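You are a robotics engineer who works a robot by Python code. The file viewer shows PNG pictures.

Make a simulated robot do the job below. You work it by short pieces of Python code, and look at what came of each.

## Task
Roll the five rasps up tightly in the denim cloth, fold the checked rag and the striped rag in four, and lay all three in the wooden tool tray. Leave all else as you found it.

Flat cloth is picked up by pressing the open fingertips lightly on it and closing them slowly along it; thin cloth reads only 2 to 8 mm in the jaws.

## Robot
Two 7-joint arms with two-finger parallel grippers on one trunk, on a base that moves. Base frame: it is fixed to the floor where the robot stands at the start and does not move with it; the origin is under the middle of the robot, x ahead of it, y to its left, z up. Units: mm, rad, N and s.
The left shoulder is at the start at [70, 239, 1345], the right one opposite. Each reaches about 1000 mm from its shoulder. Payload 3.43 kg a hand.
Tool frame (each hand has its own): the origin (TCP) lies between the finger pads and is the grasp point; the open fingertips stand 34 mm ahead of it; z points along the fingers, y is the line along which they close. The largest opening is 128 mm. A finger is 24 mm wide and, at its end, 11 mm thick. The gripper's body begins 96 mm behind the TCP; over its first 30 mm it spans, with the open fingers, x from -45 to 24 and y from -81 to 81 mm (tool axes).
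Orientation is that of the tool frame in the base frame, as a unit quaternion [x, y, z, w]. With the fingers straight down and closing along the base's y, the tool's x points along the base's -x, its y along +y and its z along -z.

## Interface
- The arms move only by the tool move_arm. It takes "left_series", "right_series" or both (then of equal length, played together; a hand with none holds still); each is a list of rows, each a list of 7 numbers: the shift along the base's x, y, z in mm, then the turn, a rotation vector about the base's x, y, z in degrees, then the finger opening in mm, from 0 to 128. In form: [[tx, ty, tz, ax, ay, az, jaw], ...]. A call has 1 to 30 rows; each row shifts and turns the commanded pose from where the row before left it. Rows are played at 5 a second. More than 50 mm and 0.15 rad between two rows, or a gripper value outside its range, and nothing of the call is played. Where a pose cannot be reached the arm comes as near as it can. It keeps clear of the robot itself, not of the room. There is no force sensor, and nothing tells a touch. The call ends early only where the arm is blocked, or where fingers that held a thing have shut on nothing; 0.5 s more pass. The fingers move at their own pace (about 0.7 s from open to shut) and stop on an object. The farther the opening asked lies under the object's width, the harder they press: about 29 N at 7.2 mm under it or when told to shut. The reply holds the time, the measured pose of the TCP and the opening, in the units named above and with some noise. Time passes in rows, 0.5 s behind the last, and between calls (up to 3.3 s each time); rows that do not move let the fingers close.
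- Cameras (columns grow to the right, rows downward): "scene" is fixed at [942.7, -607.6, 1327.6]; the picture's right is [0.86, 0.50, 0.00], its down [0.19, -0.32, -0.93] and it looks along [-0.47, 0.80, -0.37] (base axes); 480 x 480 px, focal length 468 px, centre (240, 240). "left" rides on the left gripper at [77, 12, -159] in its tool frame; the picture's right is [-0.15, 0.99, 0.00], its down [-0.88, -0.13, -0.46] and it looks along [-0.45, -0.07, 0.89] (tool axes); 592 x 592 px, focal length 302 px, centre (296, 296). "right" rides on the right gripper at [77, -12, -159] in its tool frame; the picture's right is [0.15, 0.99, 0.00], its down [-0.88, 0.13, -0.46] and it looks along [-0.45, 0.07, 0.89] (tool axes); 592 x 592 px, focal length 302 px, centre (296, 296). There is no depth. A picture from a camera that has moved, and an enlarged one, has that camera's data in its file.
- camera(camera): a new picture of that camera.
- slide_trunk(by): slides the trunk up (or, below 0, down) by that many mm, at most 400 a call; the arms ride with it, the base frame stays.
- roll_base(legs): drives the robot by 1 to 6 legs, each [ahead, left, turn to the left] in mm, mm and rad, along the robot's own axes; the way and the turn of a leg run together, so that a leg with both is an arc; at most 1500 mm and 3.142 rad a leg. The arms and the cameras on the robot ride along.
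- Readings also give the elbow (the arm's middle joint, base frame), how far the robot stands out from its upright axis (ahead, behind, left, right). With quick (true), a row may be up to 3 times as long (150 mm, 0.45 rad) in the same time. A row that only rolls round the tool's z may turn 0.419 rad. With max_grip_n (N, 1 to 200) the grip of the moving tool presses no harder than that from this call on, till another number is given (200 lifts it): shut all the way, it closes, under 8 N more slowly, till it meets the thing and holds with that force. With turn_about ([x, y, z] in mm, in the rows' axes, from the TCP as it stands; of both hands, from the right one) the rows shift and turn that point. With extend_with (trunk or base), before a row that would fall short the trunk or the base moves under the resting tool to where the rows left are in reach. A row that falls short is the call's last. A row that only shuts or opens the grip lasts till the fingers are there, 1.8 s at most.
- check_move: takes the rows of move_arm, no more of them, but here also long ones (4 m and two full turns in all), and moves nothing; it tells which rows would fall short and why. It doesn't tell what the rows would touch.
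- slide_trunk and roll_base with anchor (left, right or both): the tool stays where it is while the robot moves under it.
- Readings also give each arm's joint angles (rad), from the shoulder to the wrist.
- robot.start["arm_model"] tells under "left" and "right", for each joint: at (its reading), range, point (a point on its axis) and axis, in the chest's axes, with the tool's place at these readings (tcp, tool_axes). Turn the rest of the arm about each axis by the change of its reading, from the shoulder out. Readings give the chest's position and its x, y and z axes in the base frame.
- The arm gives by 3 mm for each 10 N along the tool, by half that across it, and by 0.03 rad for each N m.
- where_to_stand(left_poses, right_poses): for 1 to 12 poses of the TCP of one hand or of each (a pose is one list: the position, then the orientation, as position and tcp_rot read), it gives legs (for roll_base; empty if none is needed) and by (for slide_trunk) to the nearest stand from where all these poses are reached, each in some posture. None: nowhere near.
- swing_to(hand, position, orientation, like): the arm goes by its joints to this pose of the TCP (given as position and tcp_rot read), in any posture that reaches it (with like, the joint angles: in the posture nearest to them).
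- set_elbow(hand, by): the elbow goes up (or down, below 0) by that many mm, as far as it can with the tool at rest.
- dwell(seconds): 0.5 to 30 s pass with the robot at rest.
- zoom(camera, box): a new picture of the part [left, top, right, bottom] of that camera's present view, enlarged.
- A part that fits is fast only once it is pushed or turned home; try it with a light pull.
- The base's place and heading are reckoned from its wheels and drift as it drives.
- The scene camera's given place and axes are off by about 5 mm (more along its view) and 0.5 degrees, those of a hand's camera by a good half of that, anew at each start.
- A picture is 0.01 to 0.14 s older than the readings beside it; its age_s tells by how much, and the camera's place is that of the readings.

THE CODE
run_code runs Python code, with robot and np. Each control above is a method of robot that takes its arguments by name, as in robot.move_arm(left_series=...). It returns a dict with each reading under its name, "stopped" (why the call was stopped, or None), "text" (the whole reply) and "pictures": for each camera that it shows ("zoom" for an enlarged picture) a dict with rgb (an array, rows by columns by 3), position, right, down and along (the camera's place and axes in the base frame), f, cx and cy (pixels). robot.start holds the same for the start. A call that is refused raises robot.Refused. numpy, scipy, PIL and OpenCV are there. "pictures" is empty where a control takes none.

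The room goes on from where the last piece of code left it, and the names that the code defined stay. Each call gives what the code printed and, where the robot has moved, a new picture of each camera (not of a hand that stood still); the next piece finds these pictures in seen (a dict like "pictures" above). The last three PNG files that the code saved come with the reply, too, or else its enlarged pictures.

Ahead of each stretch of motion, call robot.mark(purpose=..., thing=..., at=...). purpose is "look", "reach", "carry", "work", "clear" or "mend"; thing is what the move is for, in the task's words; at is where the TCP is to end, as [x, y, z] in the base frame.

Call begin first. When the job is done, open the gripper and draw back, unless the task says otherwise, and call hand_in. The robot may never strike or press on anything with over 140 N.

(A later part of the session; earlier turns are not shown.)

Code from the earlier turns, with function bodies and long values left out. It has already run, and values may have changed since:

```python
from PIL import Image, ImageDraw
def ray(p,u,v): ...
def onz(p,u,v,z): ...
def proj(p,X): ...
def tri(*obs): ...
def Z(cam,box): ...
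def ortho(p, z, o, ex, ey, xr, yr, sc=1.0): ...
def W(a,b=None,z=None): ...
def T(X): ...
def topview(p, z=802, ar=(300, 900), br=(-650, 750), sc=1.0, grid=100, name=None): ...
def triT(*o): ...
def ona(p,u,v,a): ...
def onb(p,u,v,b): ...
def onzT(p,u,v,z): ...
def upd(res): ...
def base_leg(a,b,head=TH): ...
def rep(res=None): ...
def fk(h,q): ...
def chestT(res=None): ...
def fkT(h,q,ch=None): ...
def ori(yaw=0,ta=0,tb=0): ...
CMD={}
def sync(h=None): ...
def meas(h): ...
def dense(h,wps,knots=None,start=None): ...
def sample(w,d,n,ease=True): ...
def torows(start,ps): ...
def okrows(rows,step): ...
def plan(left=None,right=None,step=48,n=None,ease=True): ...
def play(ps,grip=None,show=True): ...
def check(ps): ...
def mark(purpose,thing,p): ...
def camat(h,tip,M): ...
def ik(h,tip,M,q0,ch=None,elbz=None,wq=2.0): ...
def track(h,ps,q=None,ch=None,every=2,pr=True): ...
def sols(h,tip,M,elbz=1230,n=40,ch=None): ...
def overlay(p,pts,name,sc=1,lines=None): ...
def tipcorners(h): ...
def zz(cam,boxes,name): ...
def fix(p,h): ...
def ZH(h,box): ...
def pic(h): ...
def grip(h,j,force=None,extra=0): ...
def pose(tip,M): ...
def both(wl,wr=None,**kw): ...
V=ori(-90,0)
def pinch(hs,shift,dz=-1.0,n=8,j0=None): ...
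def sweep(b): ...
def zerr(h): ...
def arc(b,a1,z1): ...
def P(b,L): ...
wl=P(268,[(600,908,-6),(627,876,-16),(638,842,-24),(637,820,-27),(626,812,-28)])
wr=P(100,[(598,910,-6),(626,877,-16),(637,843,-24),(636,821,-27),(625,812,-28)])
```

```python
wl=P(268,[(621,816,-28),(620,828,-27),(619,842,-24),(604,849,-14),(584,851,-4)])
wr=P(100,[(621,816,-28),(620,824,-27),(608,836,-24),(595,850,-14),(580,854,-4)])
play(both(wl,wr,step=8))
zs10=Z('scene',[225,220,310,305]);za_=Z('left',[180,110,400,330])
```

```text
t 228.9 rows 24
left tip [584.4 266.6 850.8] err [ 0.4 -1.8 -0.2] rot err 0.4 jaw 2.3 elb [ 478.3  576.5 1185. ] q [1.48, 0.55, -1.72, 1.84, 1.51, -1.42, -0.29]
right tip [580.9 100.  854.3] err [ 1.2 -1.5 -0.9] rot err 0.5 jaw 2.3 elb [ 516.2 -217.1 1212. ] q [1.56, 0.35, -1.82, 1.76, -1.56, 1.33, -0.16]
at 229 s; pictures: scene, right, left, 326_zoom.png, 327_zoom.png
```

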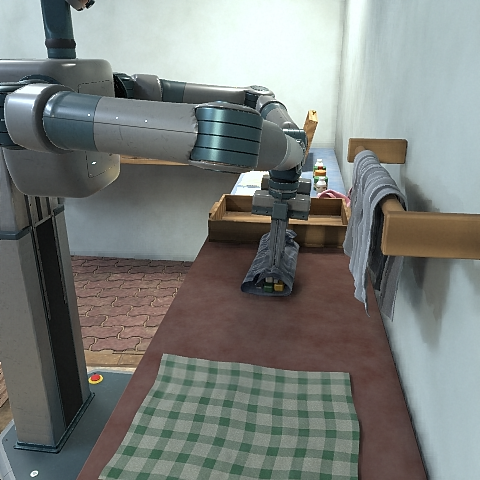

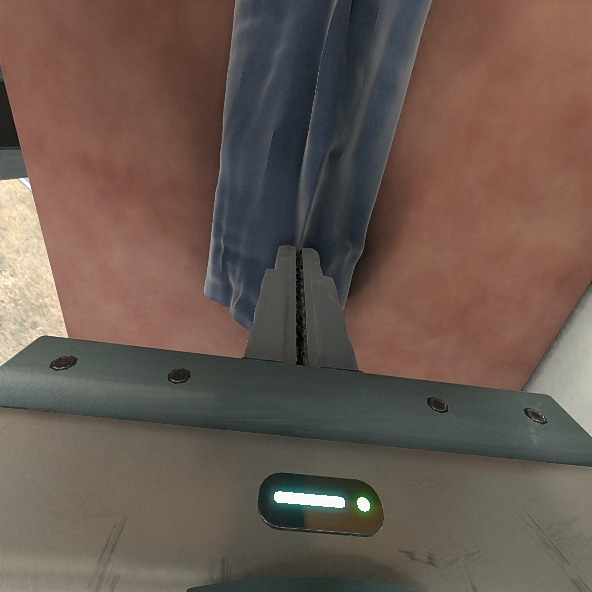

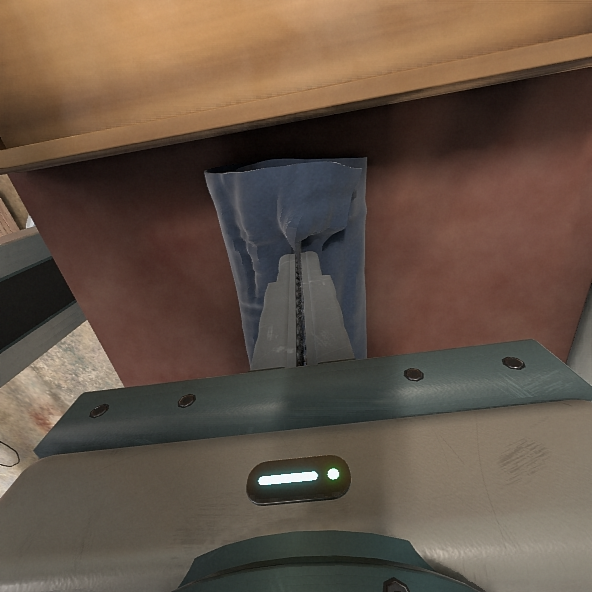

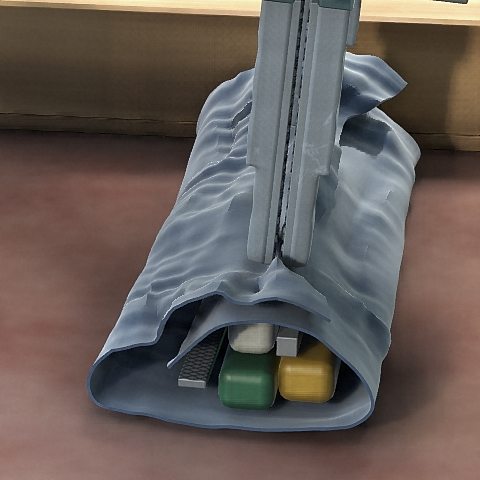

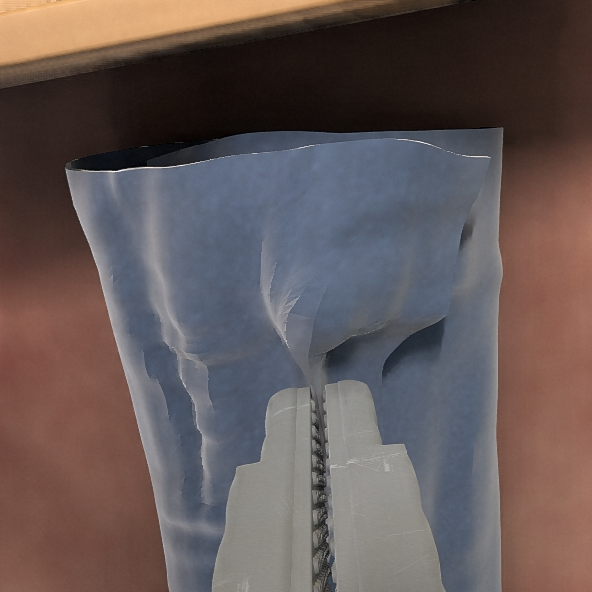

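```python
play(both(P(268,[(588,843,0)]),P(100,[(580,849.5,0)]),step=5),show=False)
print(zerr('left'),zerr('right'))
play(both(P(268,[(566,842.5,0)]),P(100,[(558,849.5,0)]),step=5))
print(zerr('left'),zerr('right'))
zs10=Z('scene',[222,220,307,305]);za_=Z('left',[180,110,400,330])
```

```text
0.0003401013501616035 0.600135965872596
t 231.7 rows 7
left tip [566.2 267.1 841.9] err [ 0.2 -1.3 -0.6] rot err 0.4 jaw 2.3 elb [ 471.7  586.8 1180. ] q [1.46, 0.58, -1.74, 1.95, 1.4, -1.39, -0.18]
right tip [559.3 100.3 850.2] err [ 1.6 -1.2 -0.5] rot err 0.1 jaw 2.3 elb [ 514.8 -223.  1217. ] q [1.57, 0.36, -1.86, 1.89, -1.66, 1.3, -0.02]
-0.5993198007016645 0.7000680584623069
at 232 s; pictures: scene, right, left, 331_zoom.png, 332_zoom.png
```

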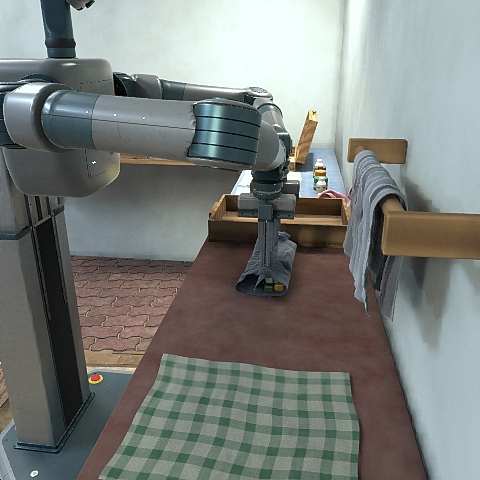

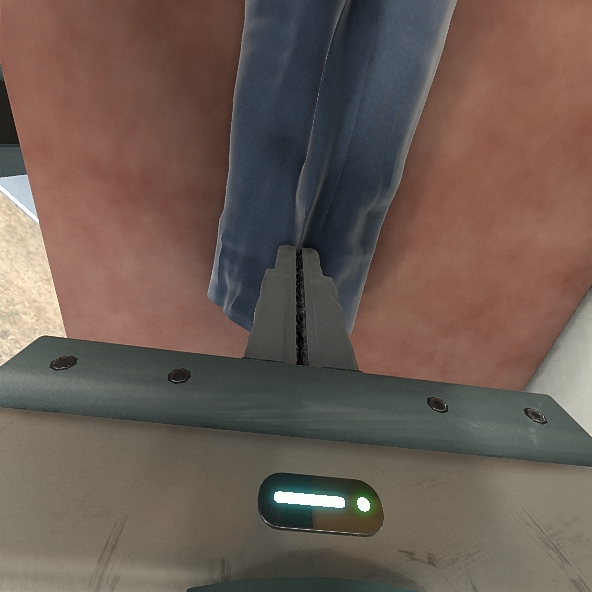

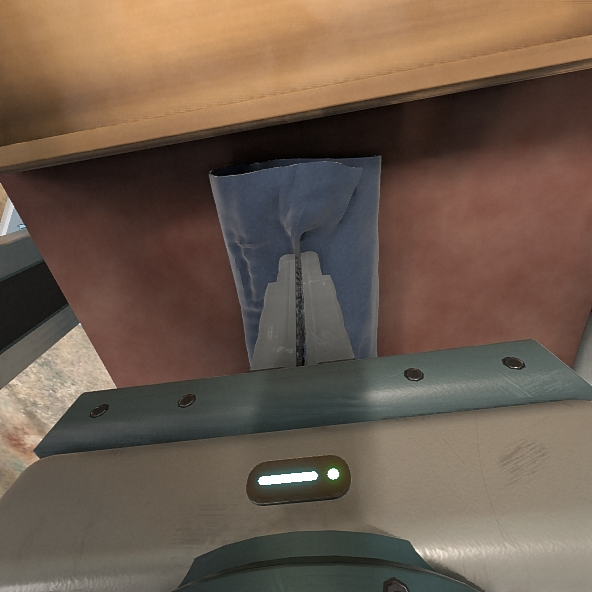

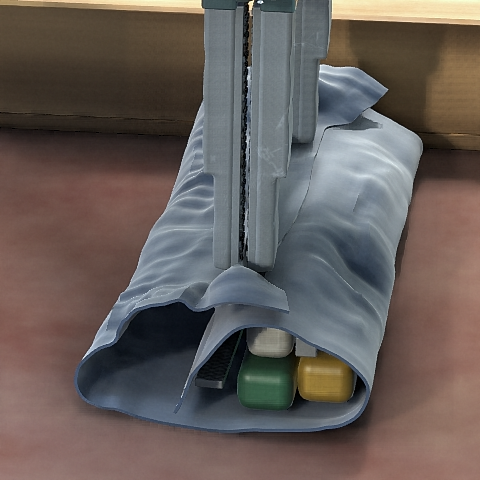

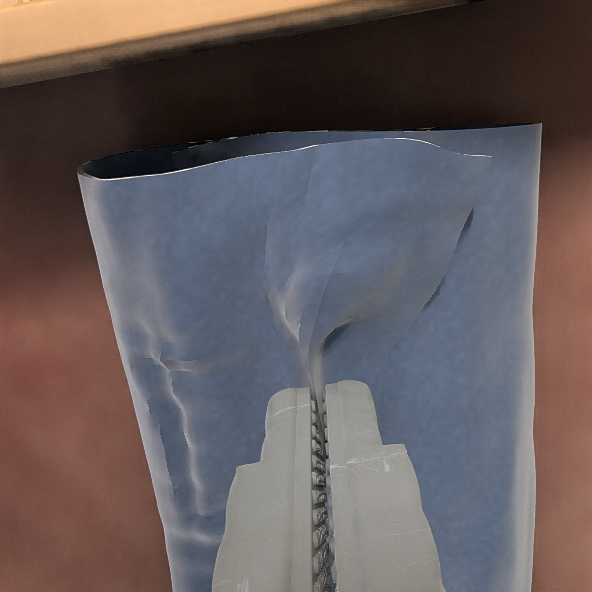

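```python
r18=pic('right');topview(r18,z=815,ar=(460,680),br=(0,380),sc=2.6,grid=20,name='a.png')
l8=pic('left');topview(l8,z=815,ar=(460,680),br=(0,380),sc=2.6,grid=20,name='b.png')
```

```text
at 232 s; pictures: a.png, b.png
```

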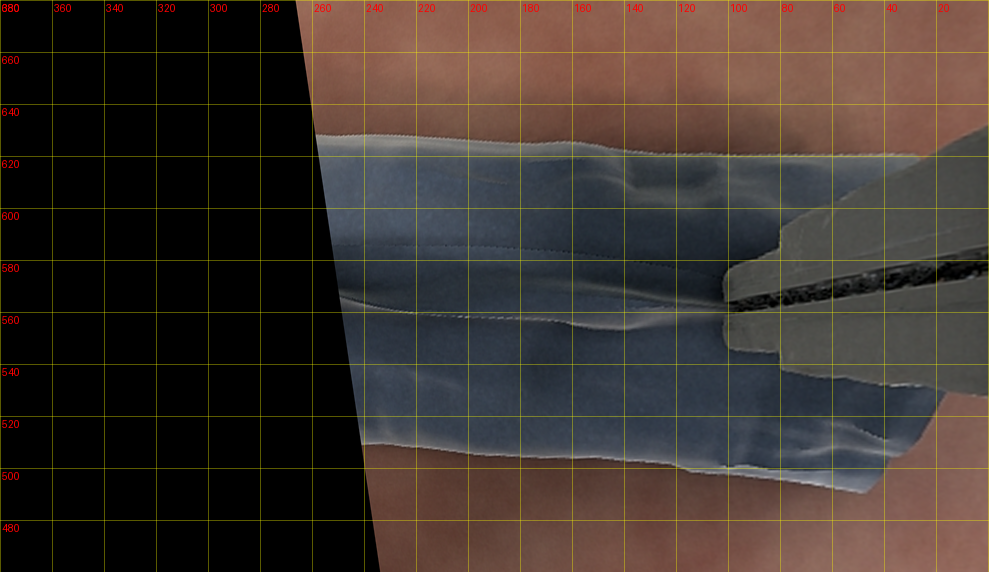

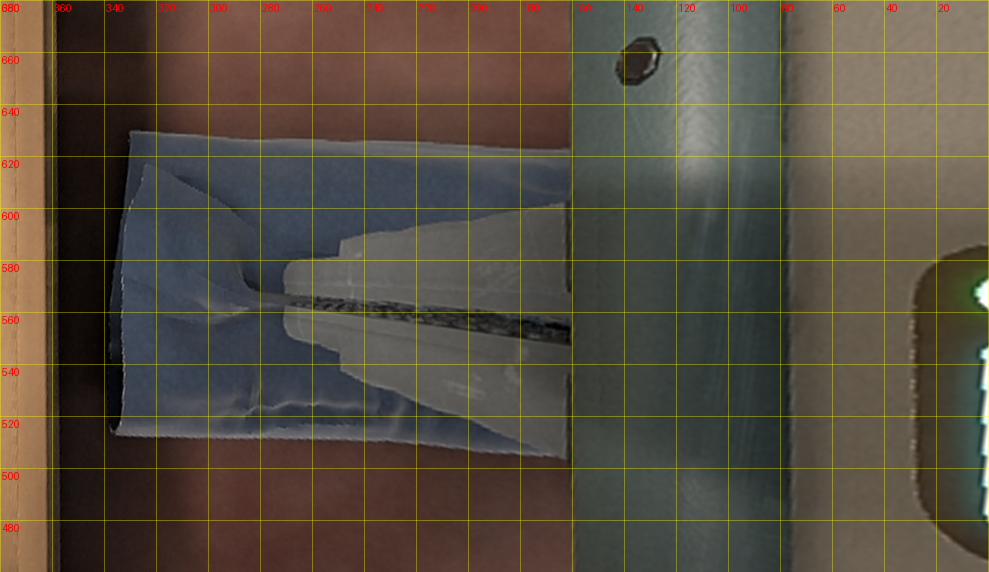

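```python
play(both(P(268,[(578,850,0),(596,848,0),(598,838,0)]),None,step=9),show=False)
print(zerr('left'),meas('left')[0])
for k in range(3):
    if zerr('left')>0.45: break
    p,M,j=CMD['left'];play({'left':[[p+[0,0,-2.5],M,j]]},show=False);print(meas('left')[0],zerr('left'))
za_=Z('left',[180,110,400,330])
```

```text
1.301156330710569 [597.7 265.4 839.3]
at 234 s; pictures: scene, left, 337_zoom.png
```

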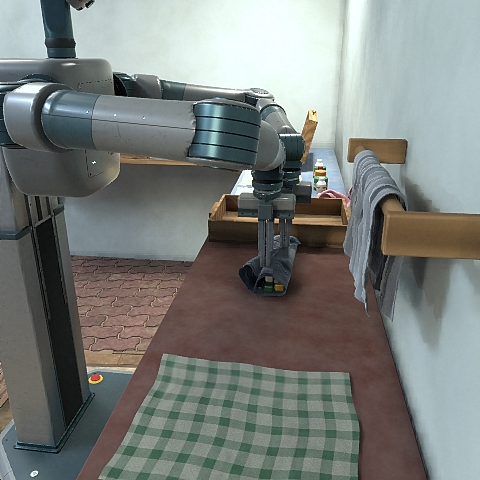

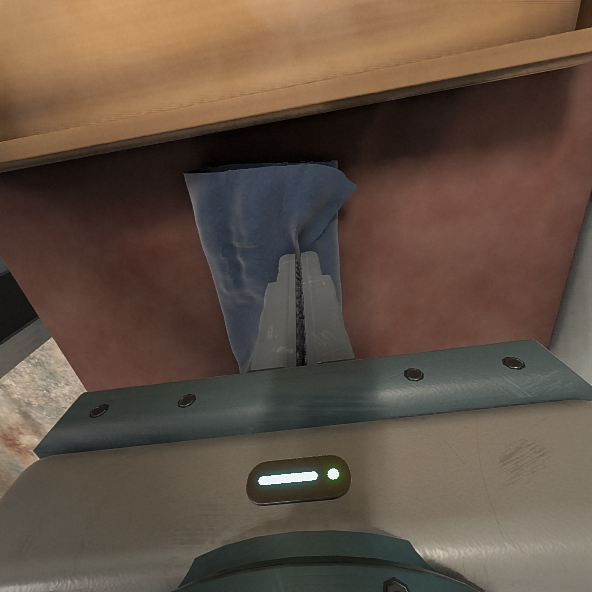

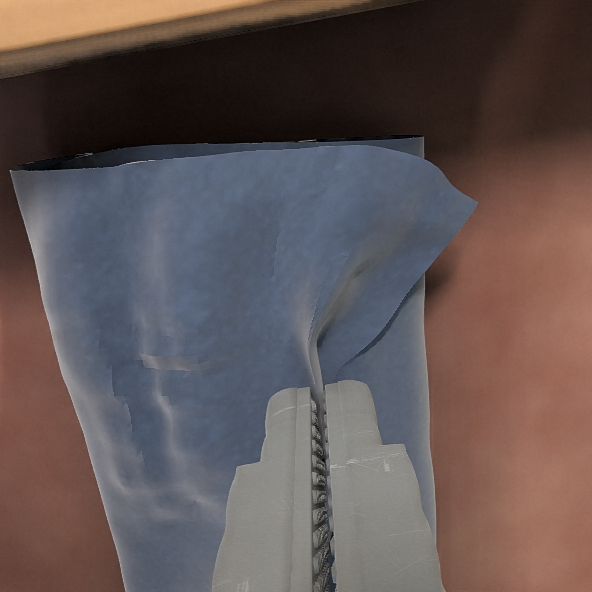

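```python
play(both(P(268,[(576,838.5,0)]),None,step=5))
print(zerr('left'))
l8=pic('left');topview(l8,z=815,ar=(460,680),br=(0,380),sc=2.6,grid=20,name='b.png')
zs10=Z('scene',[222,220,307,305]);Image.fromarray(zs10['rgb']).save('c.png')
```

```text
t 235.4 rows 7
left tip [577.5 266.8 839.6] err [ 1.5 -1.6  1.1] rot err 0.3 jaw 2.3 elb [ 472.8  584.2 1176. ] q [1.46, 0.57, -1.73, 1.92, 1.4, -1.39, -0.21]
1.1003399136619691
at 235 s; pictures: scene, left, b.png, c.png
```

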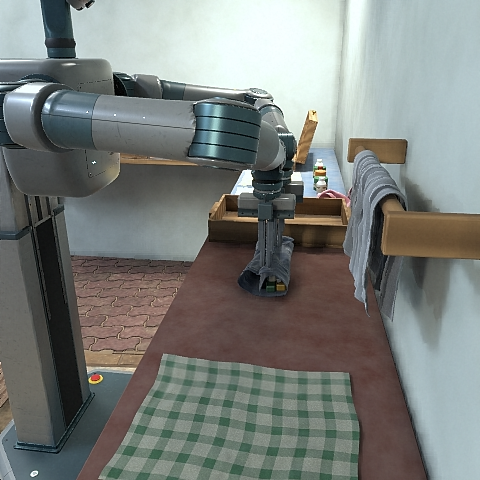

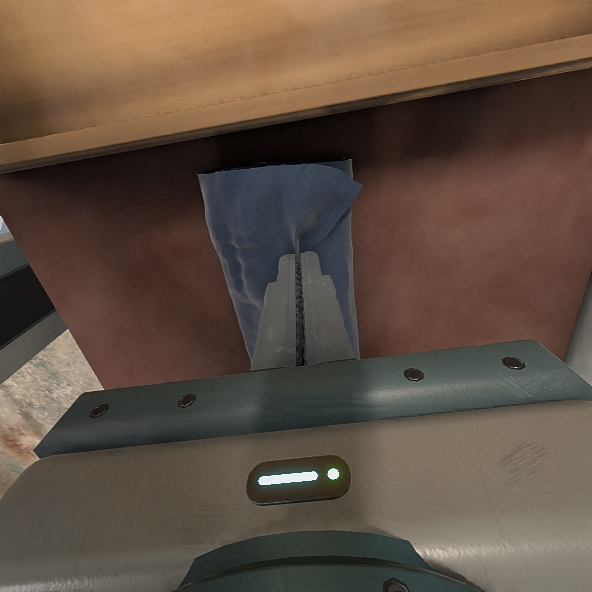

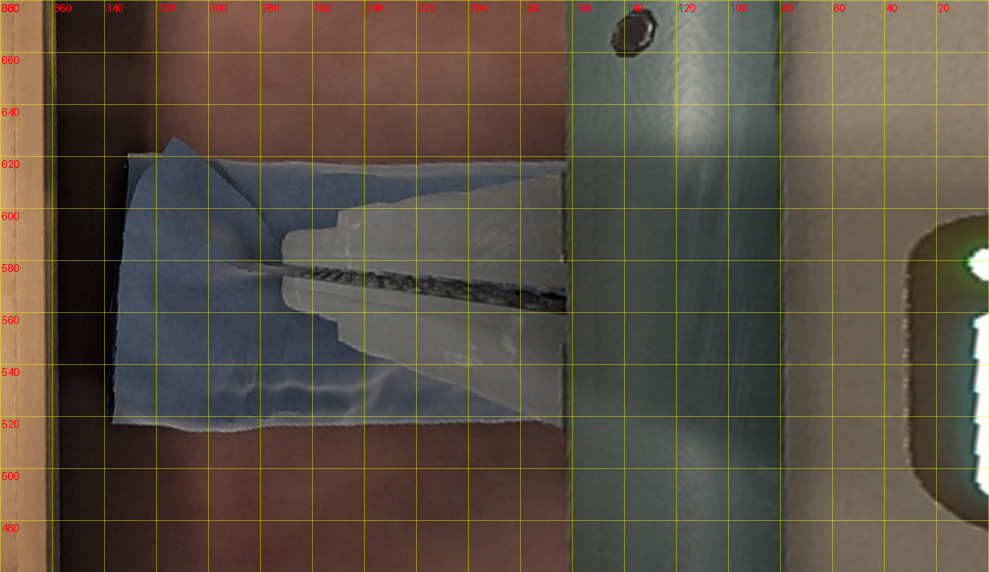

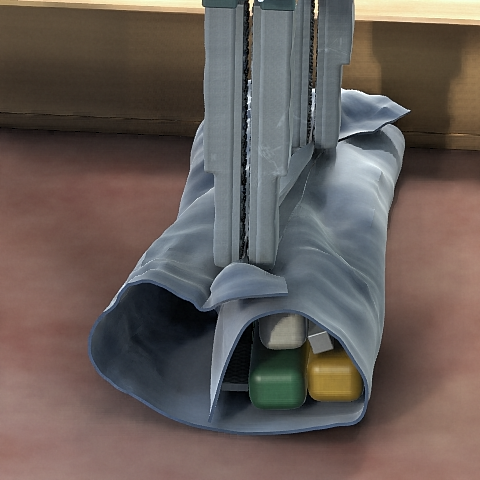

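```python
mark('work','denim cloth: lay the outer turn',(618,186,842))
wl=P(268,[(577,858,0),(584,880,-2),(604,872,-10),(618,844,-22)])
wr=P(100,[(560,866,0),(572,890,-2),(600,878,-10),(617,847,-22)])
play(both(wl,wr,step=12))
zs10=Z('scene',[230,225,310,305]);za_=Z('left',[180,110,400,330])
```

```text
t 239.5 rows 18
left tip [617.8 267.4 843.7] err [-0.2 -1.  -0.3] rot err 0.4 jaw 2.3 elb [ 500.4  522.9 1164. ] q [1.44, 0.42, -1.68, 1.38, 1.79, -1.6, -0.62]
right tip [618.  100.1 847.3] err [ 1.3 -1.4 -0.9] rot err 0.3 jaw 2.3 elb [ 524.7 -170.7 1180. ] q [1.48, 0.24, -1.77, 1.29, -1.26, 1.53, -0.55]
at 239 s; pictures: scene, right, left, 344_zoom.png, 345_zoom.png
```

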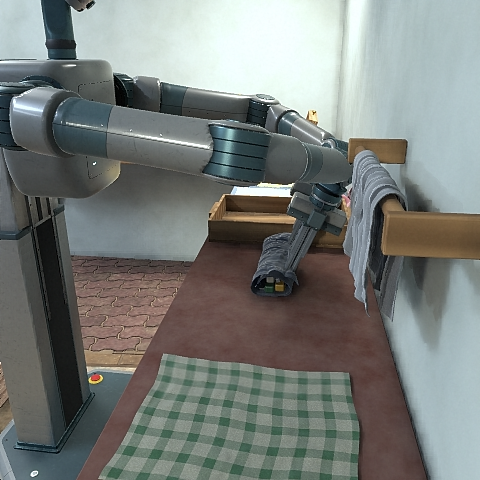

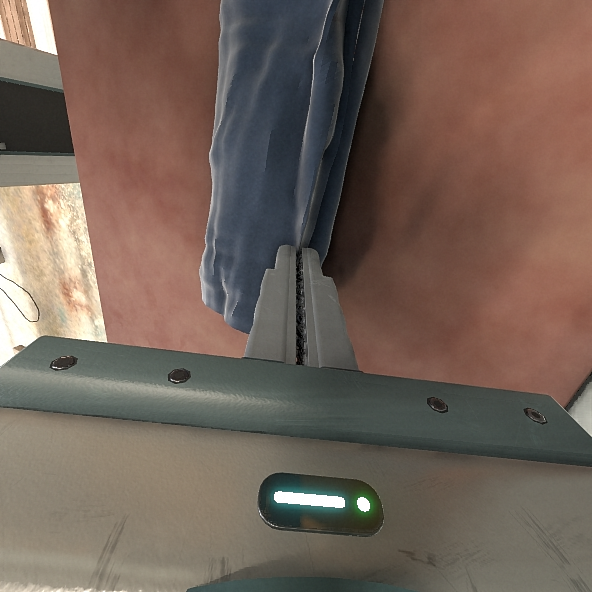

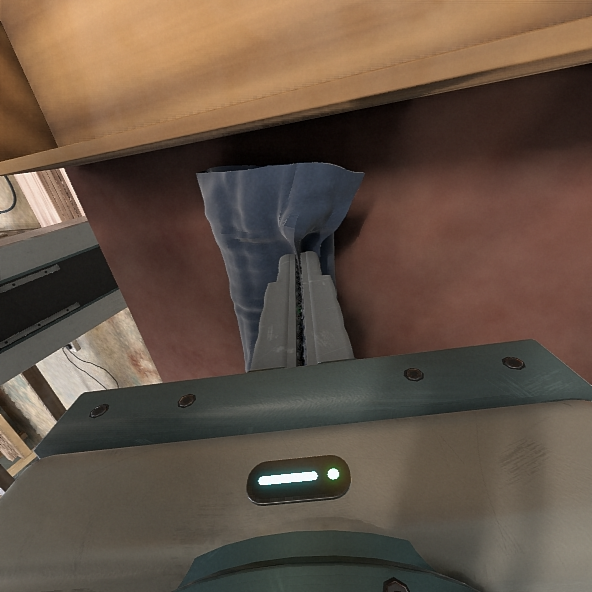

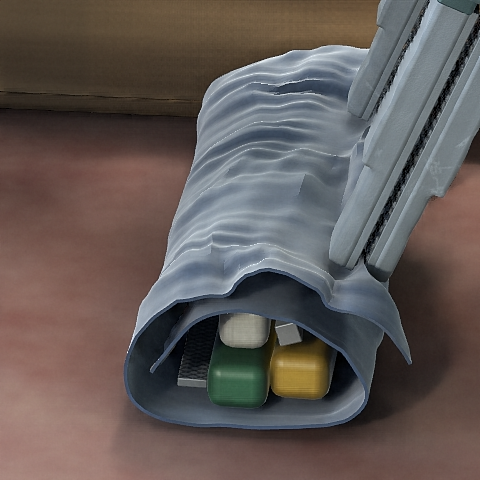

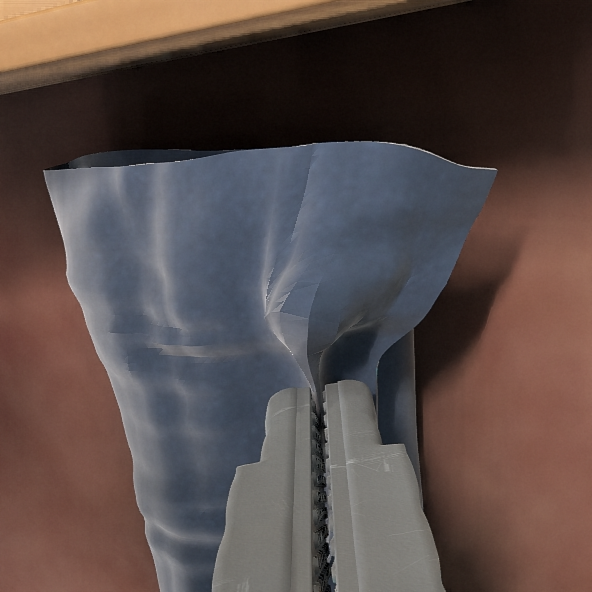

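```python
M26=ori(-90,-26)
play(both(P(268,[(621,833,-26)]),P(100,[(621,835,-26)]),step=6),show=False)
mark('clear','denim cloth, outer edge',(640,186,870))
play(both([((626,268,830),M26,15)],[((626,100,832),M26,15)],step=10,ease=False),show=False)
mark('reach','the roll',(580,186,865))
play(both([((640,268,850),ori(-90,-20),24),((625,266,884),ori(-90,-8),70),((582,264,872),V,122)],[((640,100,852),ori(-90,-20),24),((625,102,886),ori(-90,-8),70),((580,104,872),V,122)],step=24))
r18=pic('right');topview(r18,z=818,ar=(460,680),br=(0,380),sc=2.6,grid=20,name='a.png')
l8=pic('left');topview(l8,z=818,ar=(460,680),br=(0,380),sc=2.6,grid=20,name='b.png')
zs10=Z('scene',[232,225,312,305]);Image.fromarray(zs10['rgb']).save('c.png')
```

```text
t 244.0 rows 8
left tip [582.1 264.  871.7] err [ 0.1 -0.4 -0.3] rot err 0.1 jaw 122.4 elb [ 477.   581.3 1200. ] q [1.51, 0.56, -1.72, 1.92, 1.46, -1.42, -0.21]
right tip [581.2 103.5 872.1] err [ 1.5 -2.  -1.1] rot err 0.2 jaw 122.4 elb [ 516.2 -217.1 1233. ] q [1.6, 0.35, -1.84, 1.83, -1.61, 1.31, -0.08]
at 244 s; pictures: scene, right, left, a.png, b.png, c.png
```

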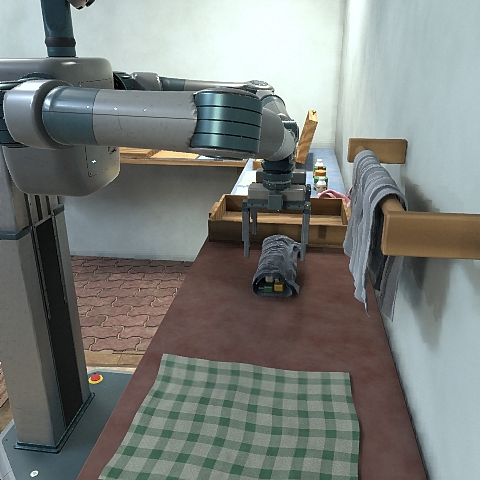

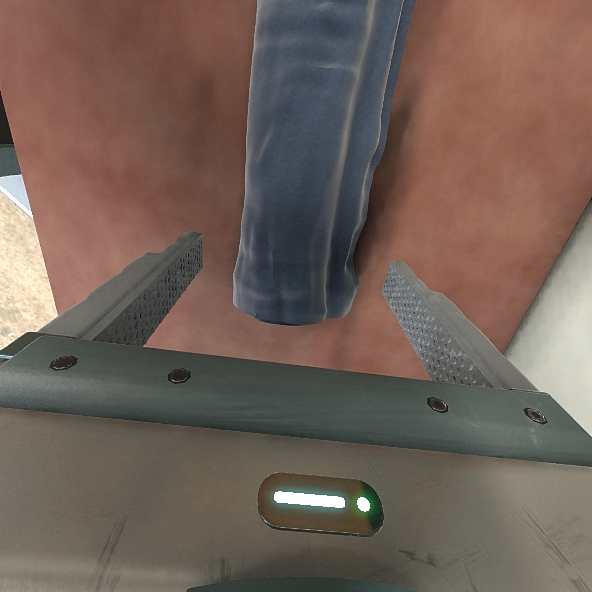

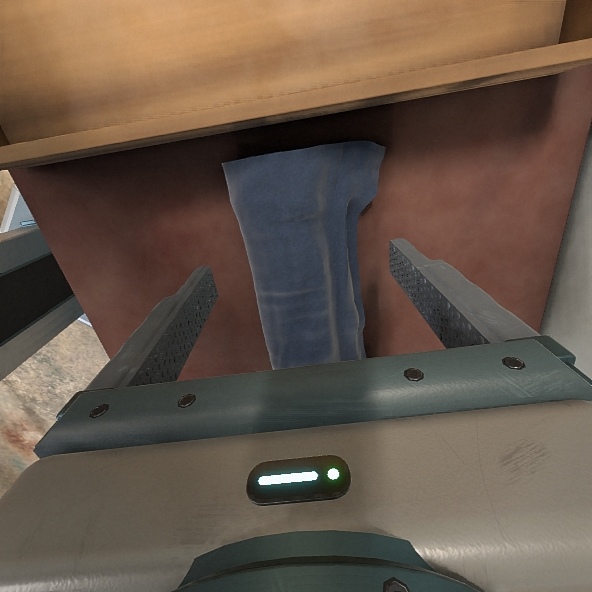

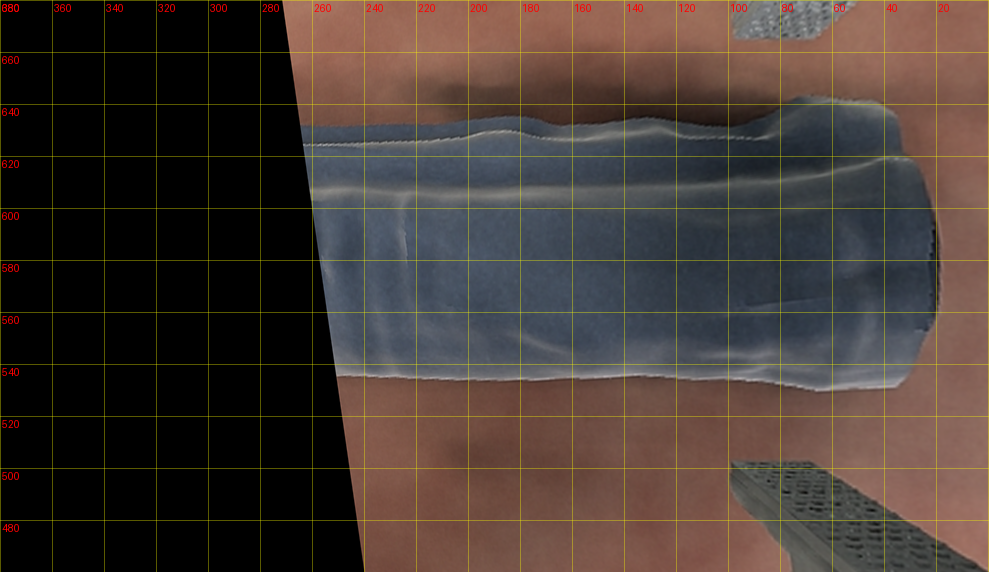

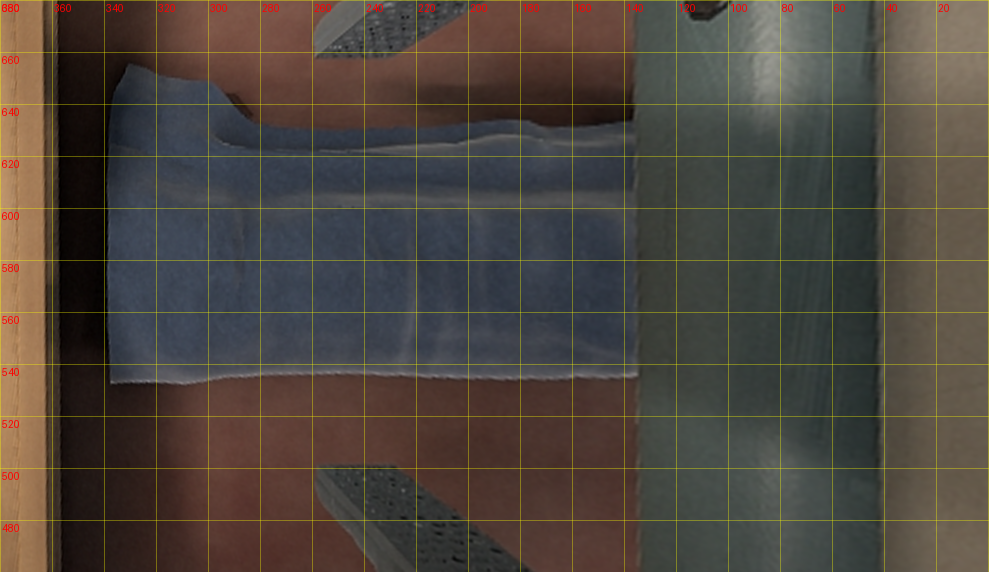

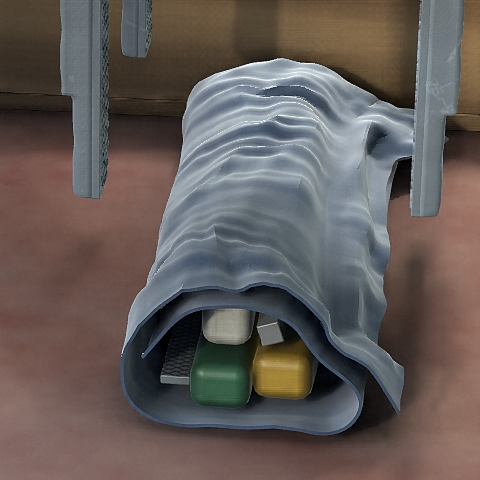

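```python
r=robot.camera(camera='scene')
from PIL import Image
Image.fromarray(r['pictures']['scene']['rgb']).resize((960,960),Image.LANCZOS).save('s.png')
pl=pic('left'); pr=pic('right')
Image.fromarray(pl['rgb']).save('l.png'); Image.fromarray(pr['rgb']).save('r.png')
```

```text
at 244 s; pictures: s.png, l.png, r.png
```

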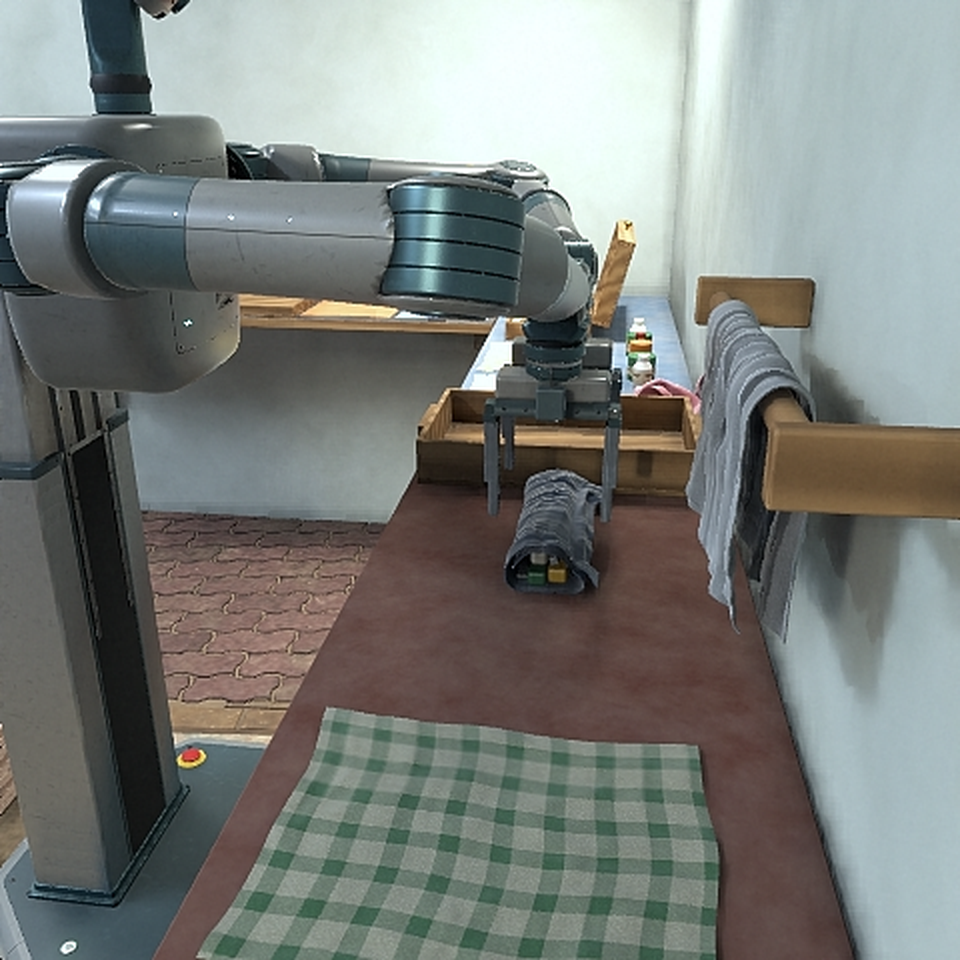

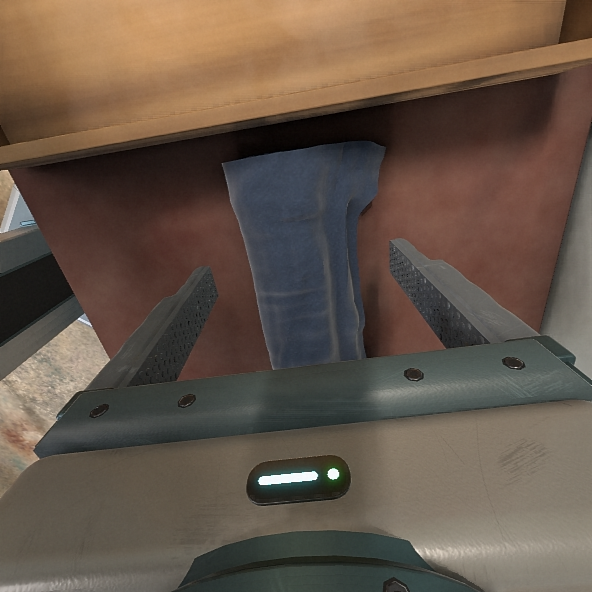

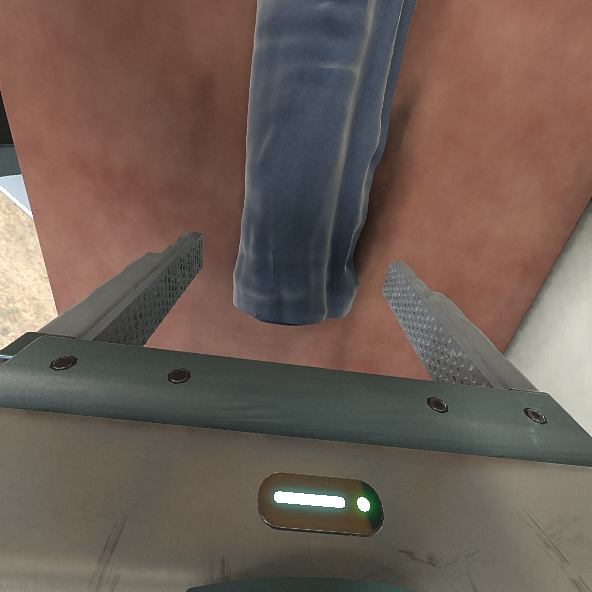

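```python
z=Z('scene',(235,225,320,310))
Image.fromarray(z['rgb']).resize((960,960),Image.LANCZOS).save('s.png')
topview(pl,z=830,ar=(450,750),br=(150,420),sc=3,grid=20,name='l.png')
topview(pr,z=830,ar=(450,750),br=(0,300),sc=3,grid=20,name='r.png')
rep()
```

```text
t 244.0 stopped None
left T [582.1 264.  905.7] jaw 122.4 x [-0.0, 1.0, 0.0] z [-0.0, 0.0, -1.0] elb [ 477.   581.3 1200. ] q [1.51, 0.56, -1.72, 1.92, 1.46, -1.42, -0.21]
right T [581.2 103.6 906.1] jaw 122.4 x [0.0, 1.0, -0.0] z [-0.0, -0.0, -1.0] elb [ 516.2 -217.1 1233. ] q [1.6, 0.35, -1.84, 1.83, -1.61, 1.31, -0.08]
base [ 31.2 135.2] 0.004 chest z 1227.1
at 244 s; pictures: s.png, l.png, r.png
```

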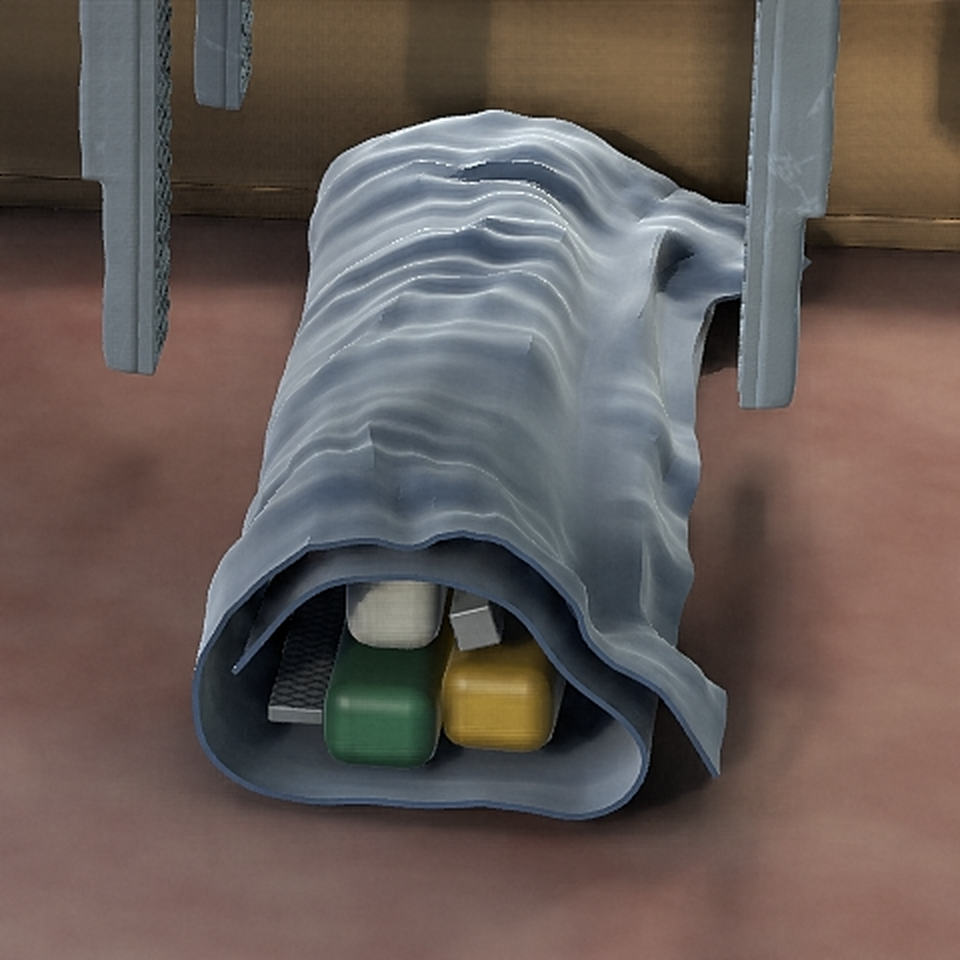

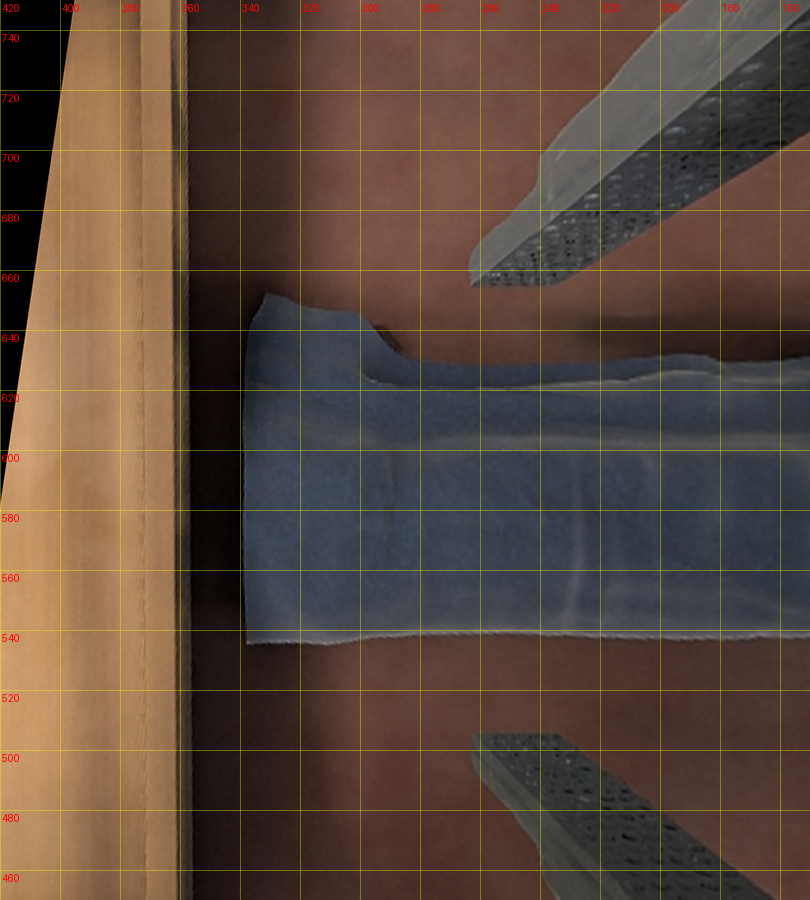

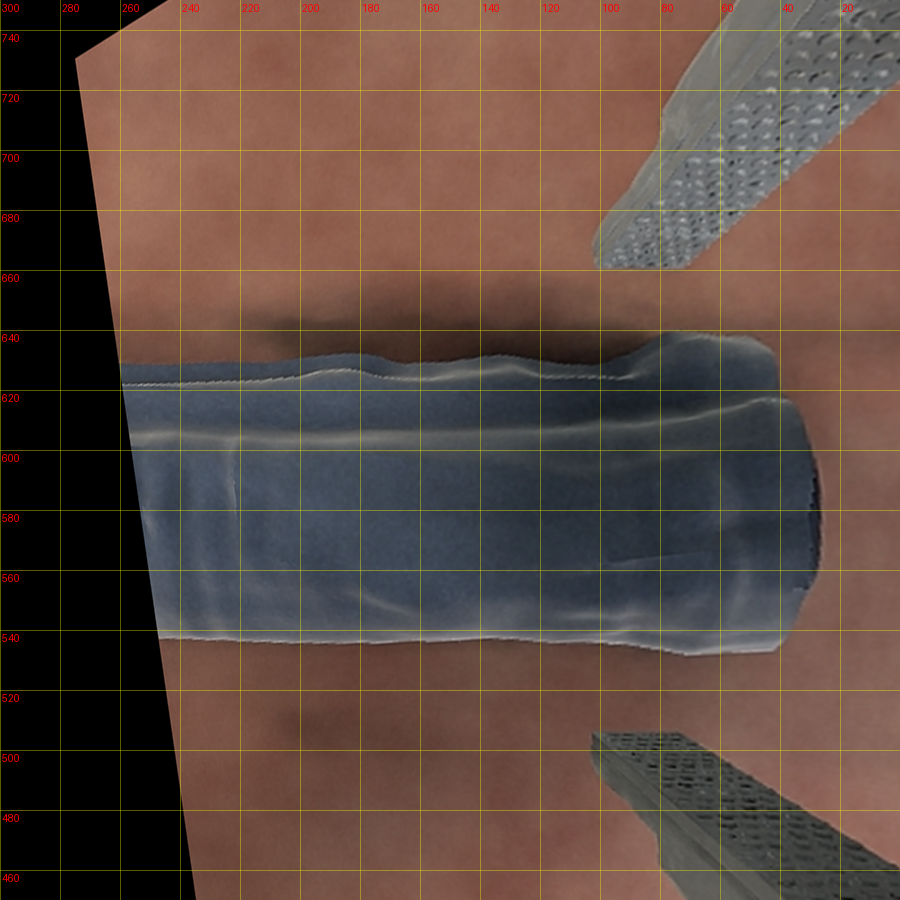

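```python
mark('work','denim cloth with the five rasps',(578,104,806))
def sq(b): return [((584,b,806),V,122),((594.5,b,806),V,101),((580,b,806),V,72)]
ps=both([sq(264)[0]],[sq(104)[0]],step=30); play(ps,grip=12)
ps=both([sq(264)[1]],[sq(104)[1]],n=4); play(ps,show=False)
ps=both([sq(264)[2]],[sq(104)[2]],n=5); play(ps)
z=Z('scene',(235,225,320,310))
Image.fromarray(z['rgb']).resize((960,960),Image.LANCZOS).save('s.png')
```

```text
t 245.4 rows 4
left tip [584.5 264.5 805.1] err [ 0.5  0.1 -0.9] rot err 0.2 jaw 122.4 elb [ 477.1  573.7 1164. ] q [1.43, 0.55, -1.79, 1.87, 1.36, -1.33, -0.22]
right tip [584.1 103.2 806.5] err [ 0.4 -2.3 -0.7] rot err 0.3 jaw 122.4 elb [ 517.5 -208.9 1193. ] q [1.52, 0.33, -1.91, 1.78, -1.7, 1.24, -0.09]
t 248.4 rows 5
left tip [580.1 264.  805.6] err [ 0.1 -0.4 -0.4] rot err 0.2 jaw 72.2 elb [ 475.6  575.4 1163. ] q [1.43, 0.55, -1.78, 1.88, 1.35, -1.34, -0.2]
right tip [580.6 103.5 806.3] err [ 0.9 -2.  -0.9] rot err 0.4 jaw 71.1 elb [ 517.5 -208.9 1193. ] q [1.52, 0.33, -1.9, 1.78, -1.7, 1.24, -0.08]
at 248 s; pictures: scene, right, left, s.png
```

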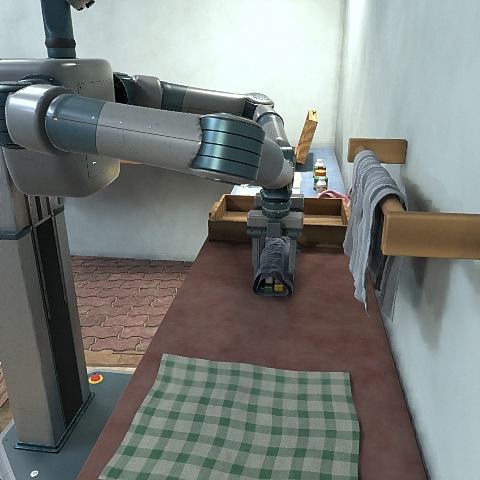

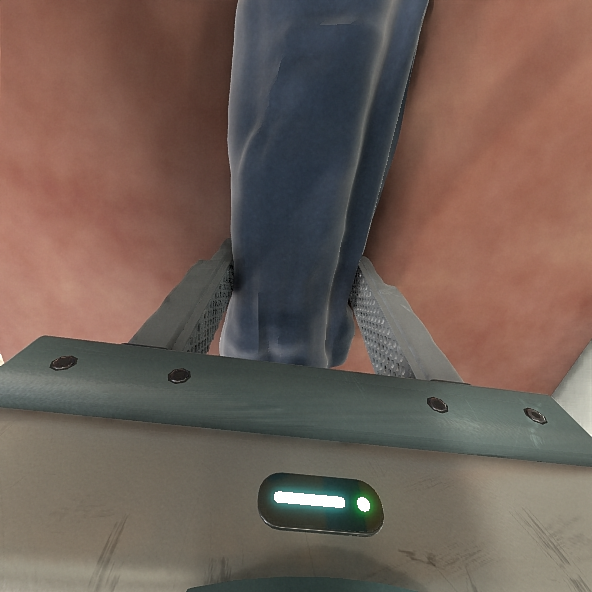

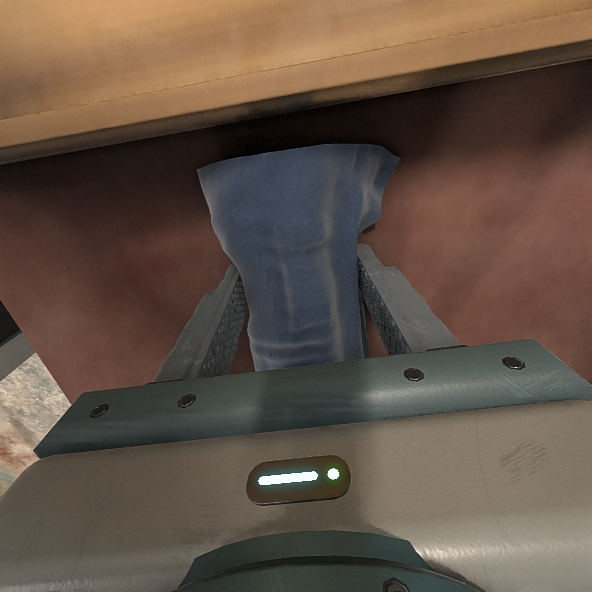

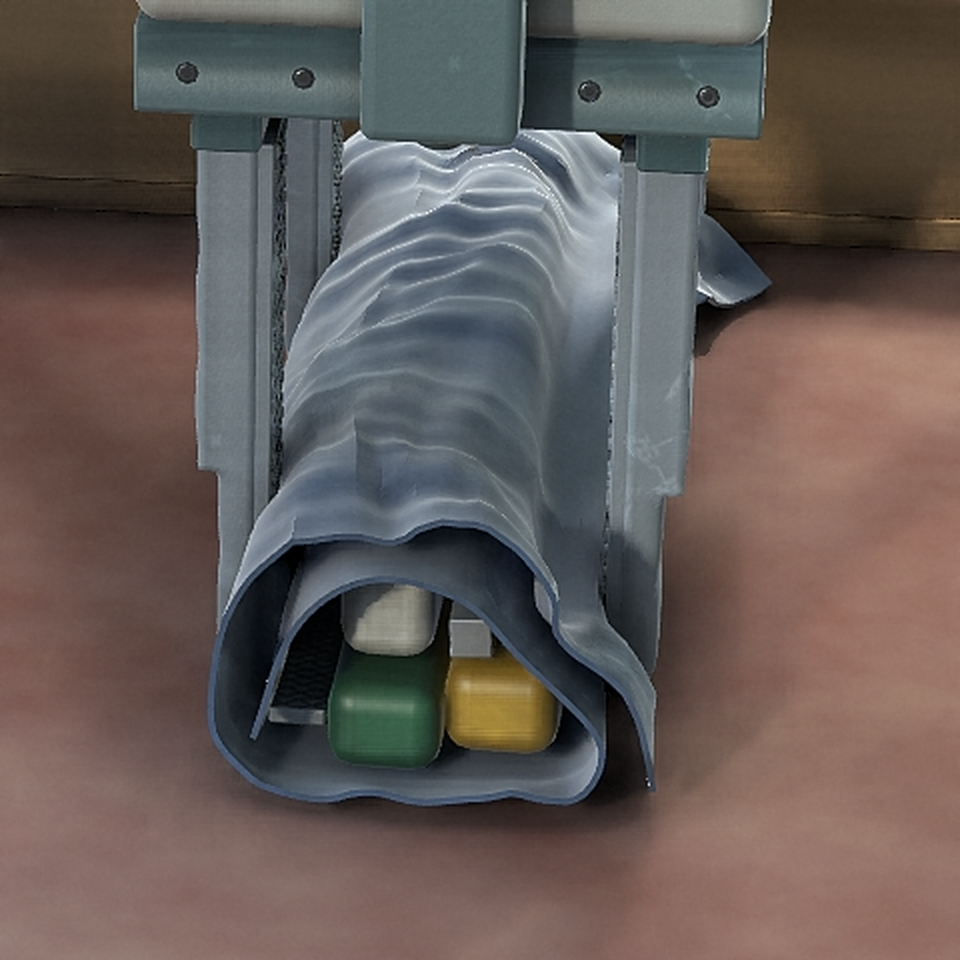

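```python
ps=both([((577.5,264,806),V,65)],[((577.5,104,806),V,65)],n=3); play(ps)
z=Z('scene',(235,225,320,310))
Image.fromarray(z['rgb']).resize((960,960),Image.LANCZOS).save('s0.png')
mark('clear','denim cloth with the five rasps',(582,104,806))
ps=both([((582,264,806),V,104)],[((582,104,806),V,104)],n=4); play(ps)
z=Z('scene',(235,225,320,310))
Image.fromarray(z['rgb']).resize((960,960),Image.LANCZOS).save('s.png')
```

```text
t 250.0 rows 3
left tip [578.3 264.1 805.6] err [ 0.8 -0.3 -0.4] rot err 0.3 jaw 65.0 elb [ 475.1  576.6 1163. ] q [1.42, 0.55, -1.78, 1.89, 1.35, -1.34, -0.2]
right tip [579.1 103.1 807. ] err [ 1.9 -2.4 -0.2] rot err 0.4 jaw 65.4 elb [ 517.1 -209.8 1193. ] q [1.52, 0.33, -1.91, 1.79, -1.71, 1.24, -0.07]
t 256.1 rows 4
left tip [582.1 264.3 805.5] err [ 0.1 -0.1 -0.5] rot err 0.2 jaw 103.7 elb [ 475.6  575.4 1162. ] q [1.42, 0.55, -1.78, 1.87, 1.35, -1.34, -0.22]
right tip [582.5 103.4 806.4] err [ 0.8 -2.1 -0.8] rot err 0.4 jaw 103.7 elb [ 517.5 -208.9 1192. ] q [1.52, 0.33, -1.9, 1.78, -1.7, 1.24, -0.08]
at 256 s; pictures: scene, right, left, s0.png, s.png
```

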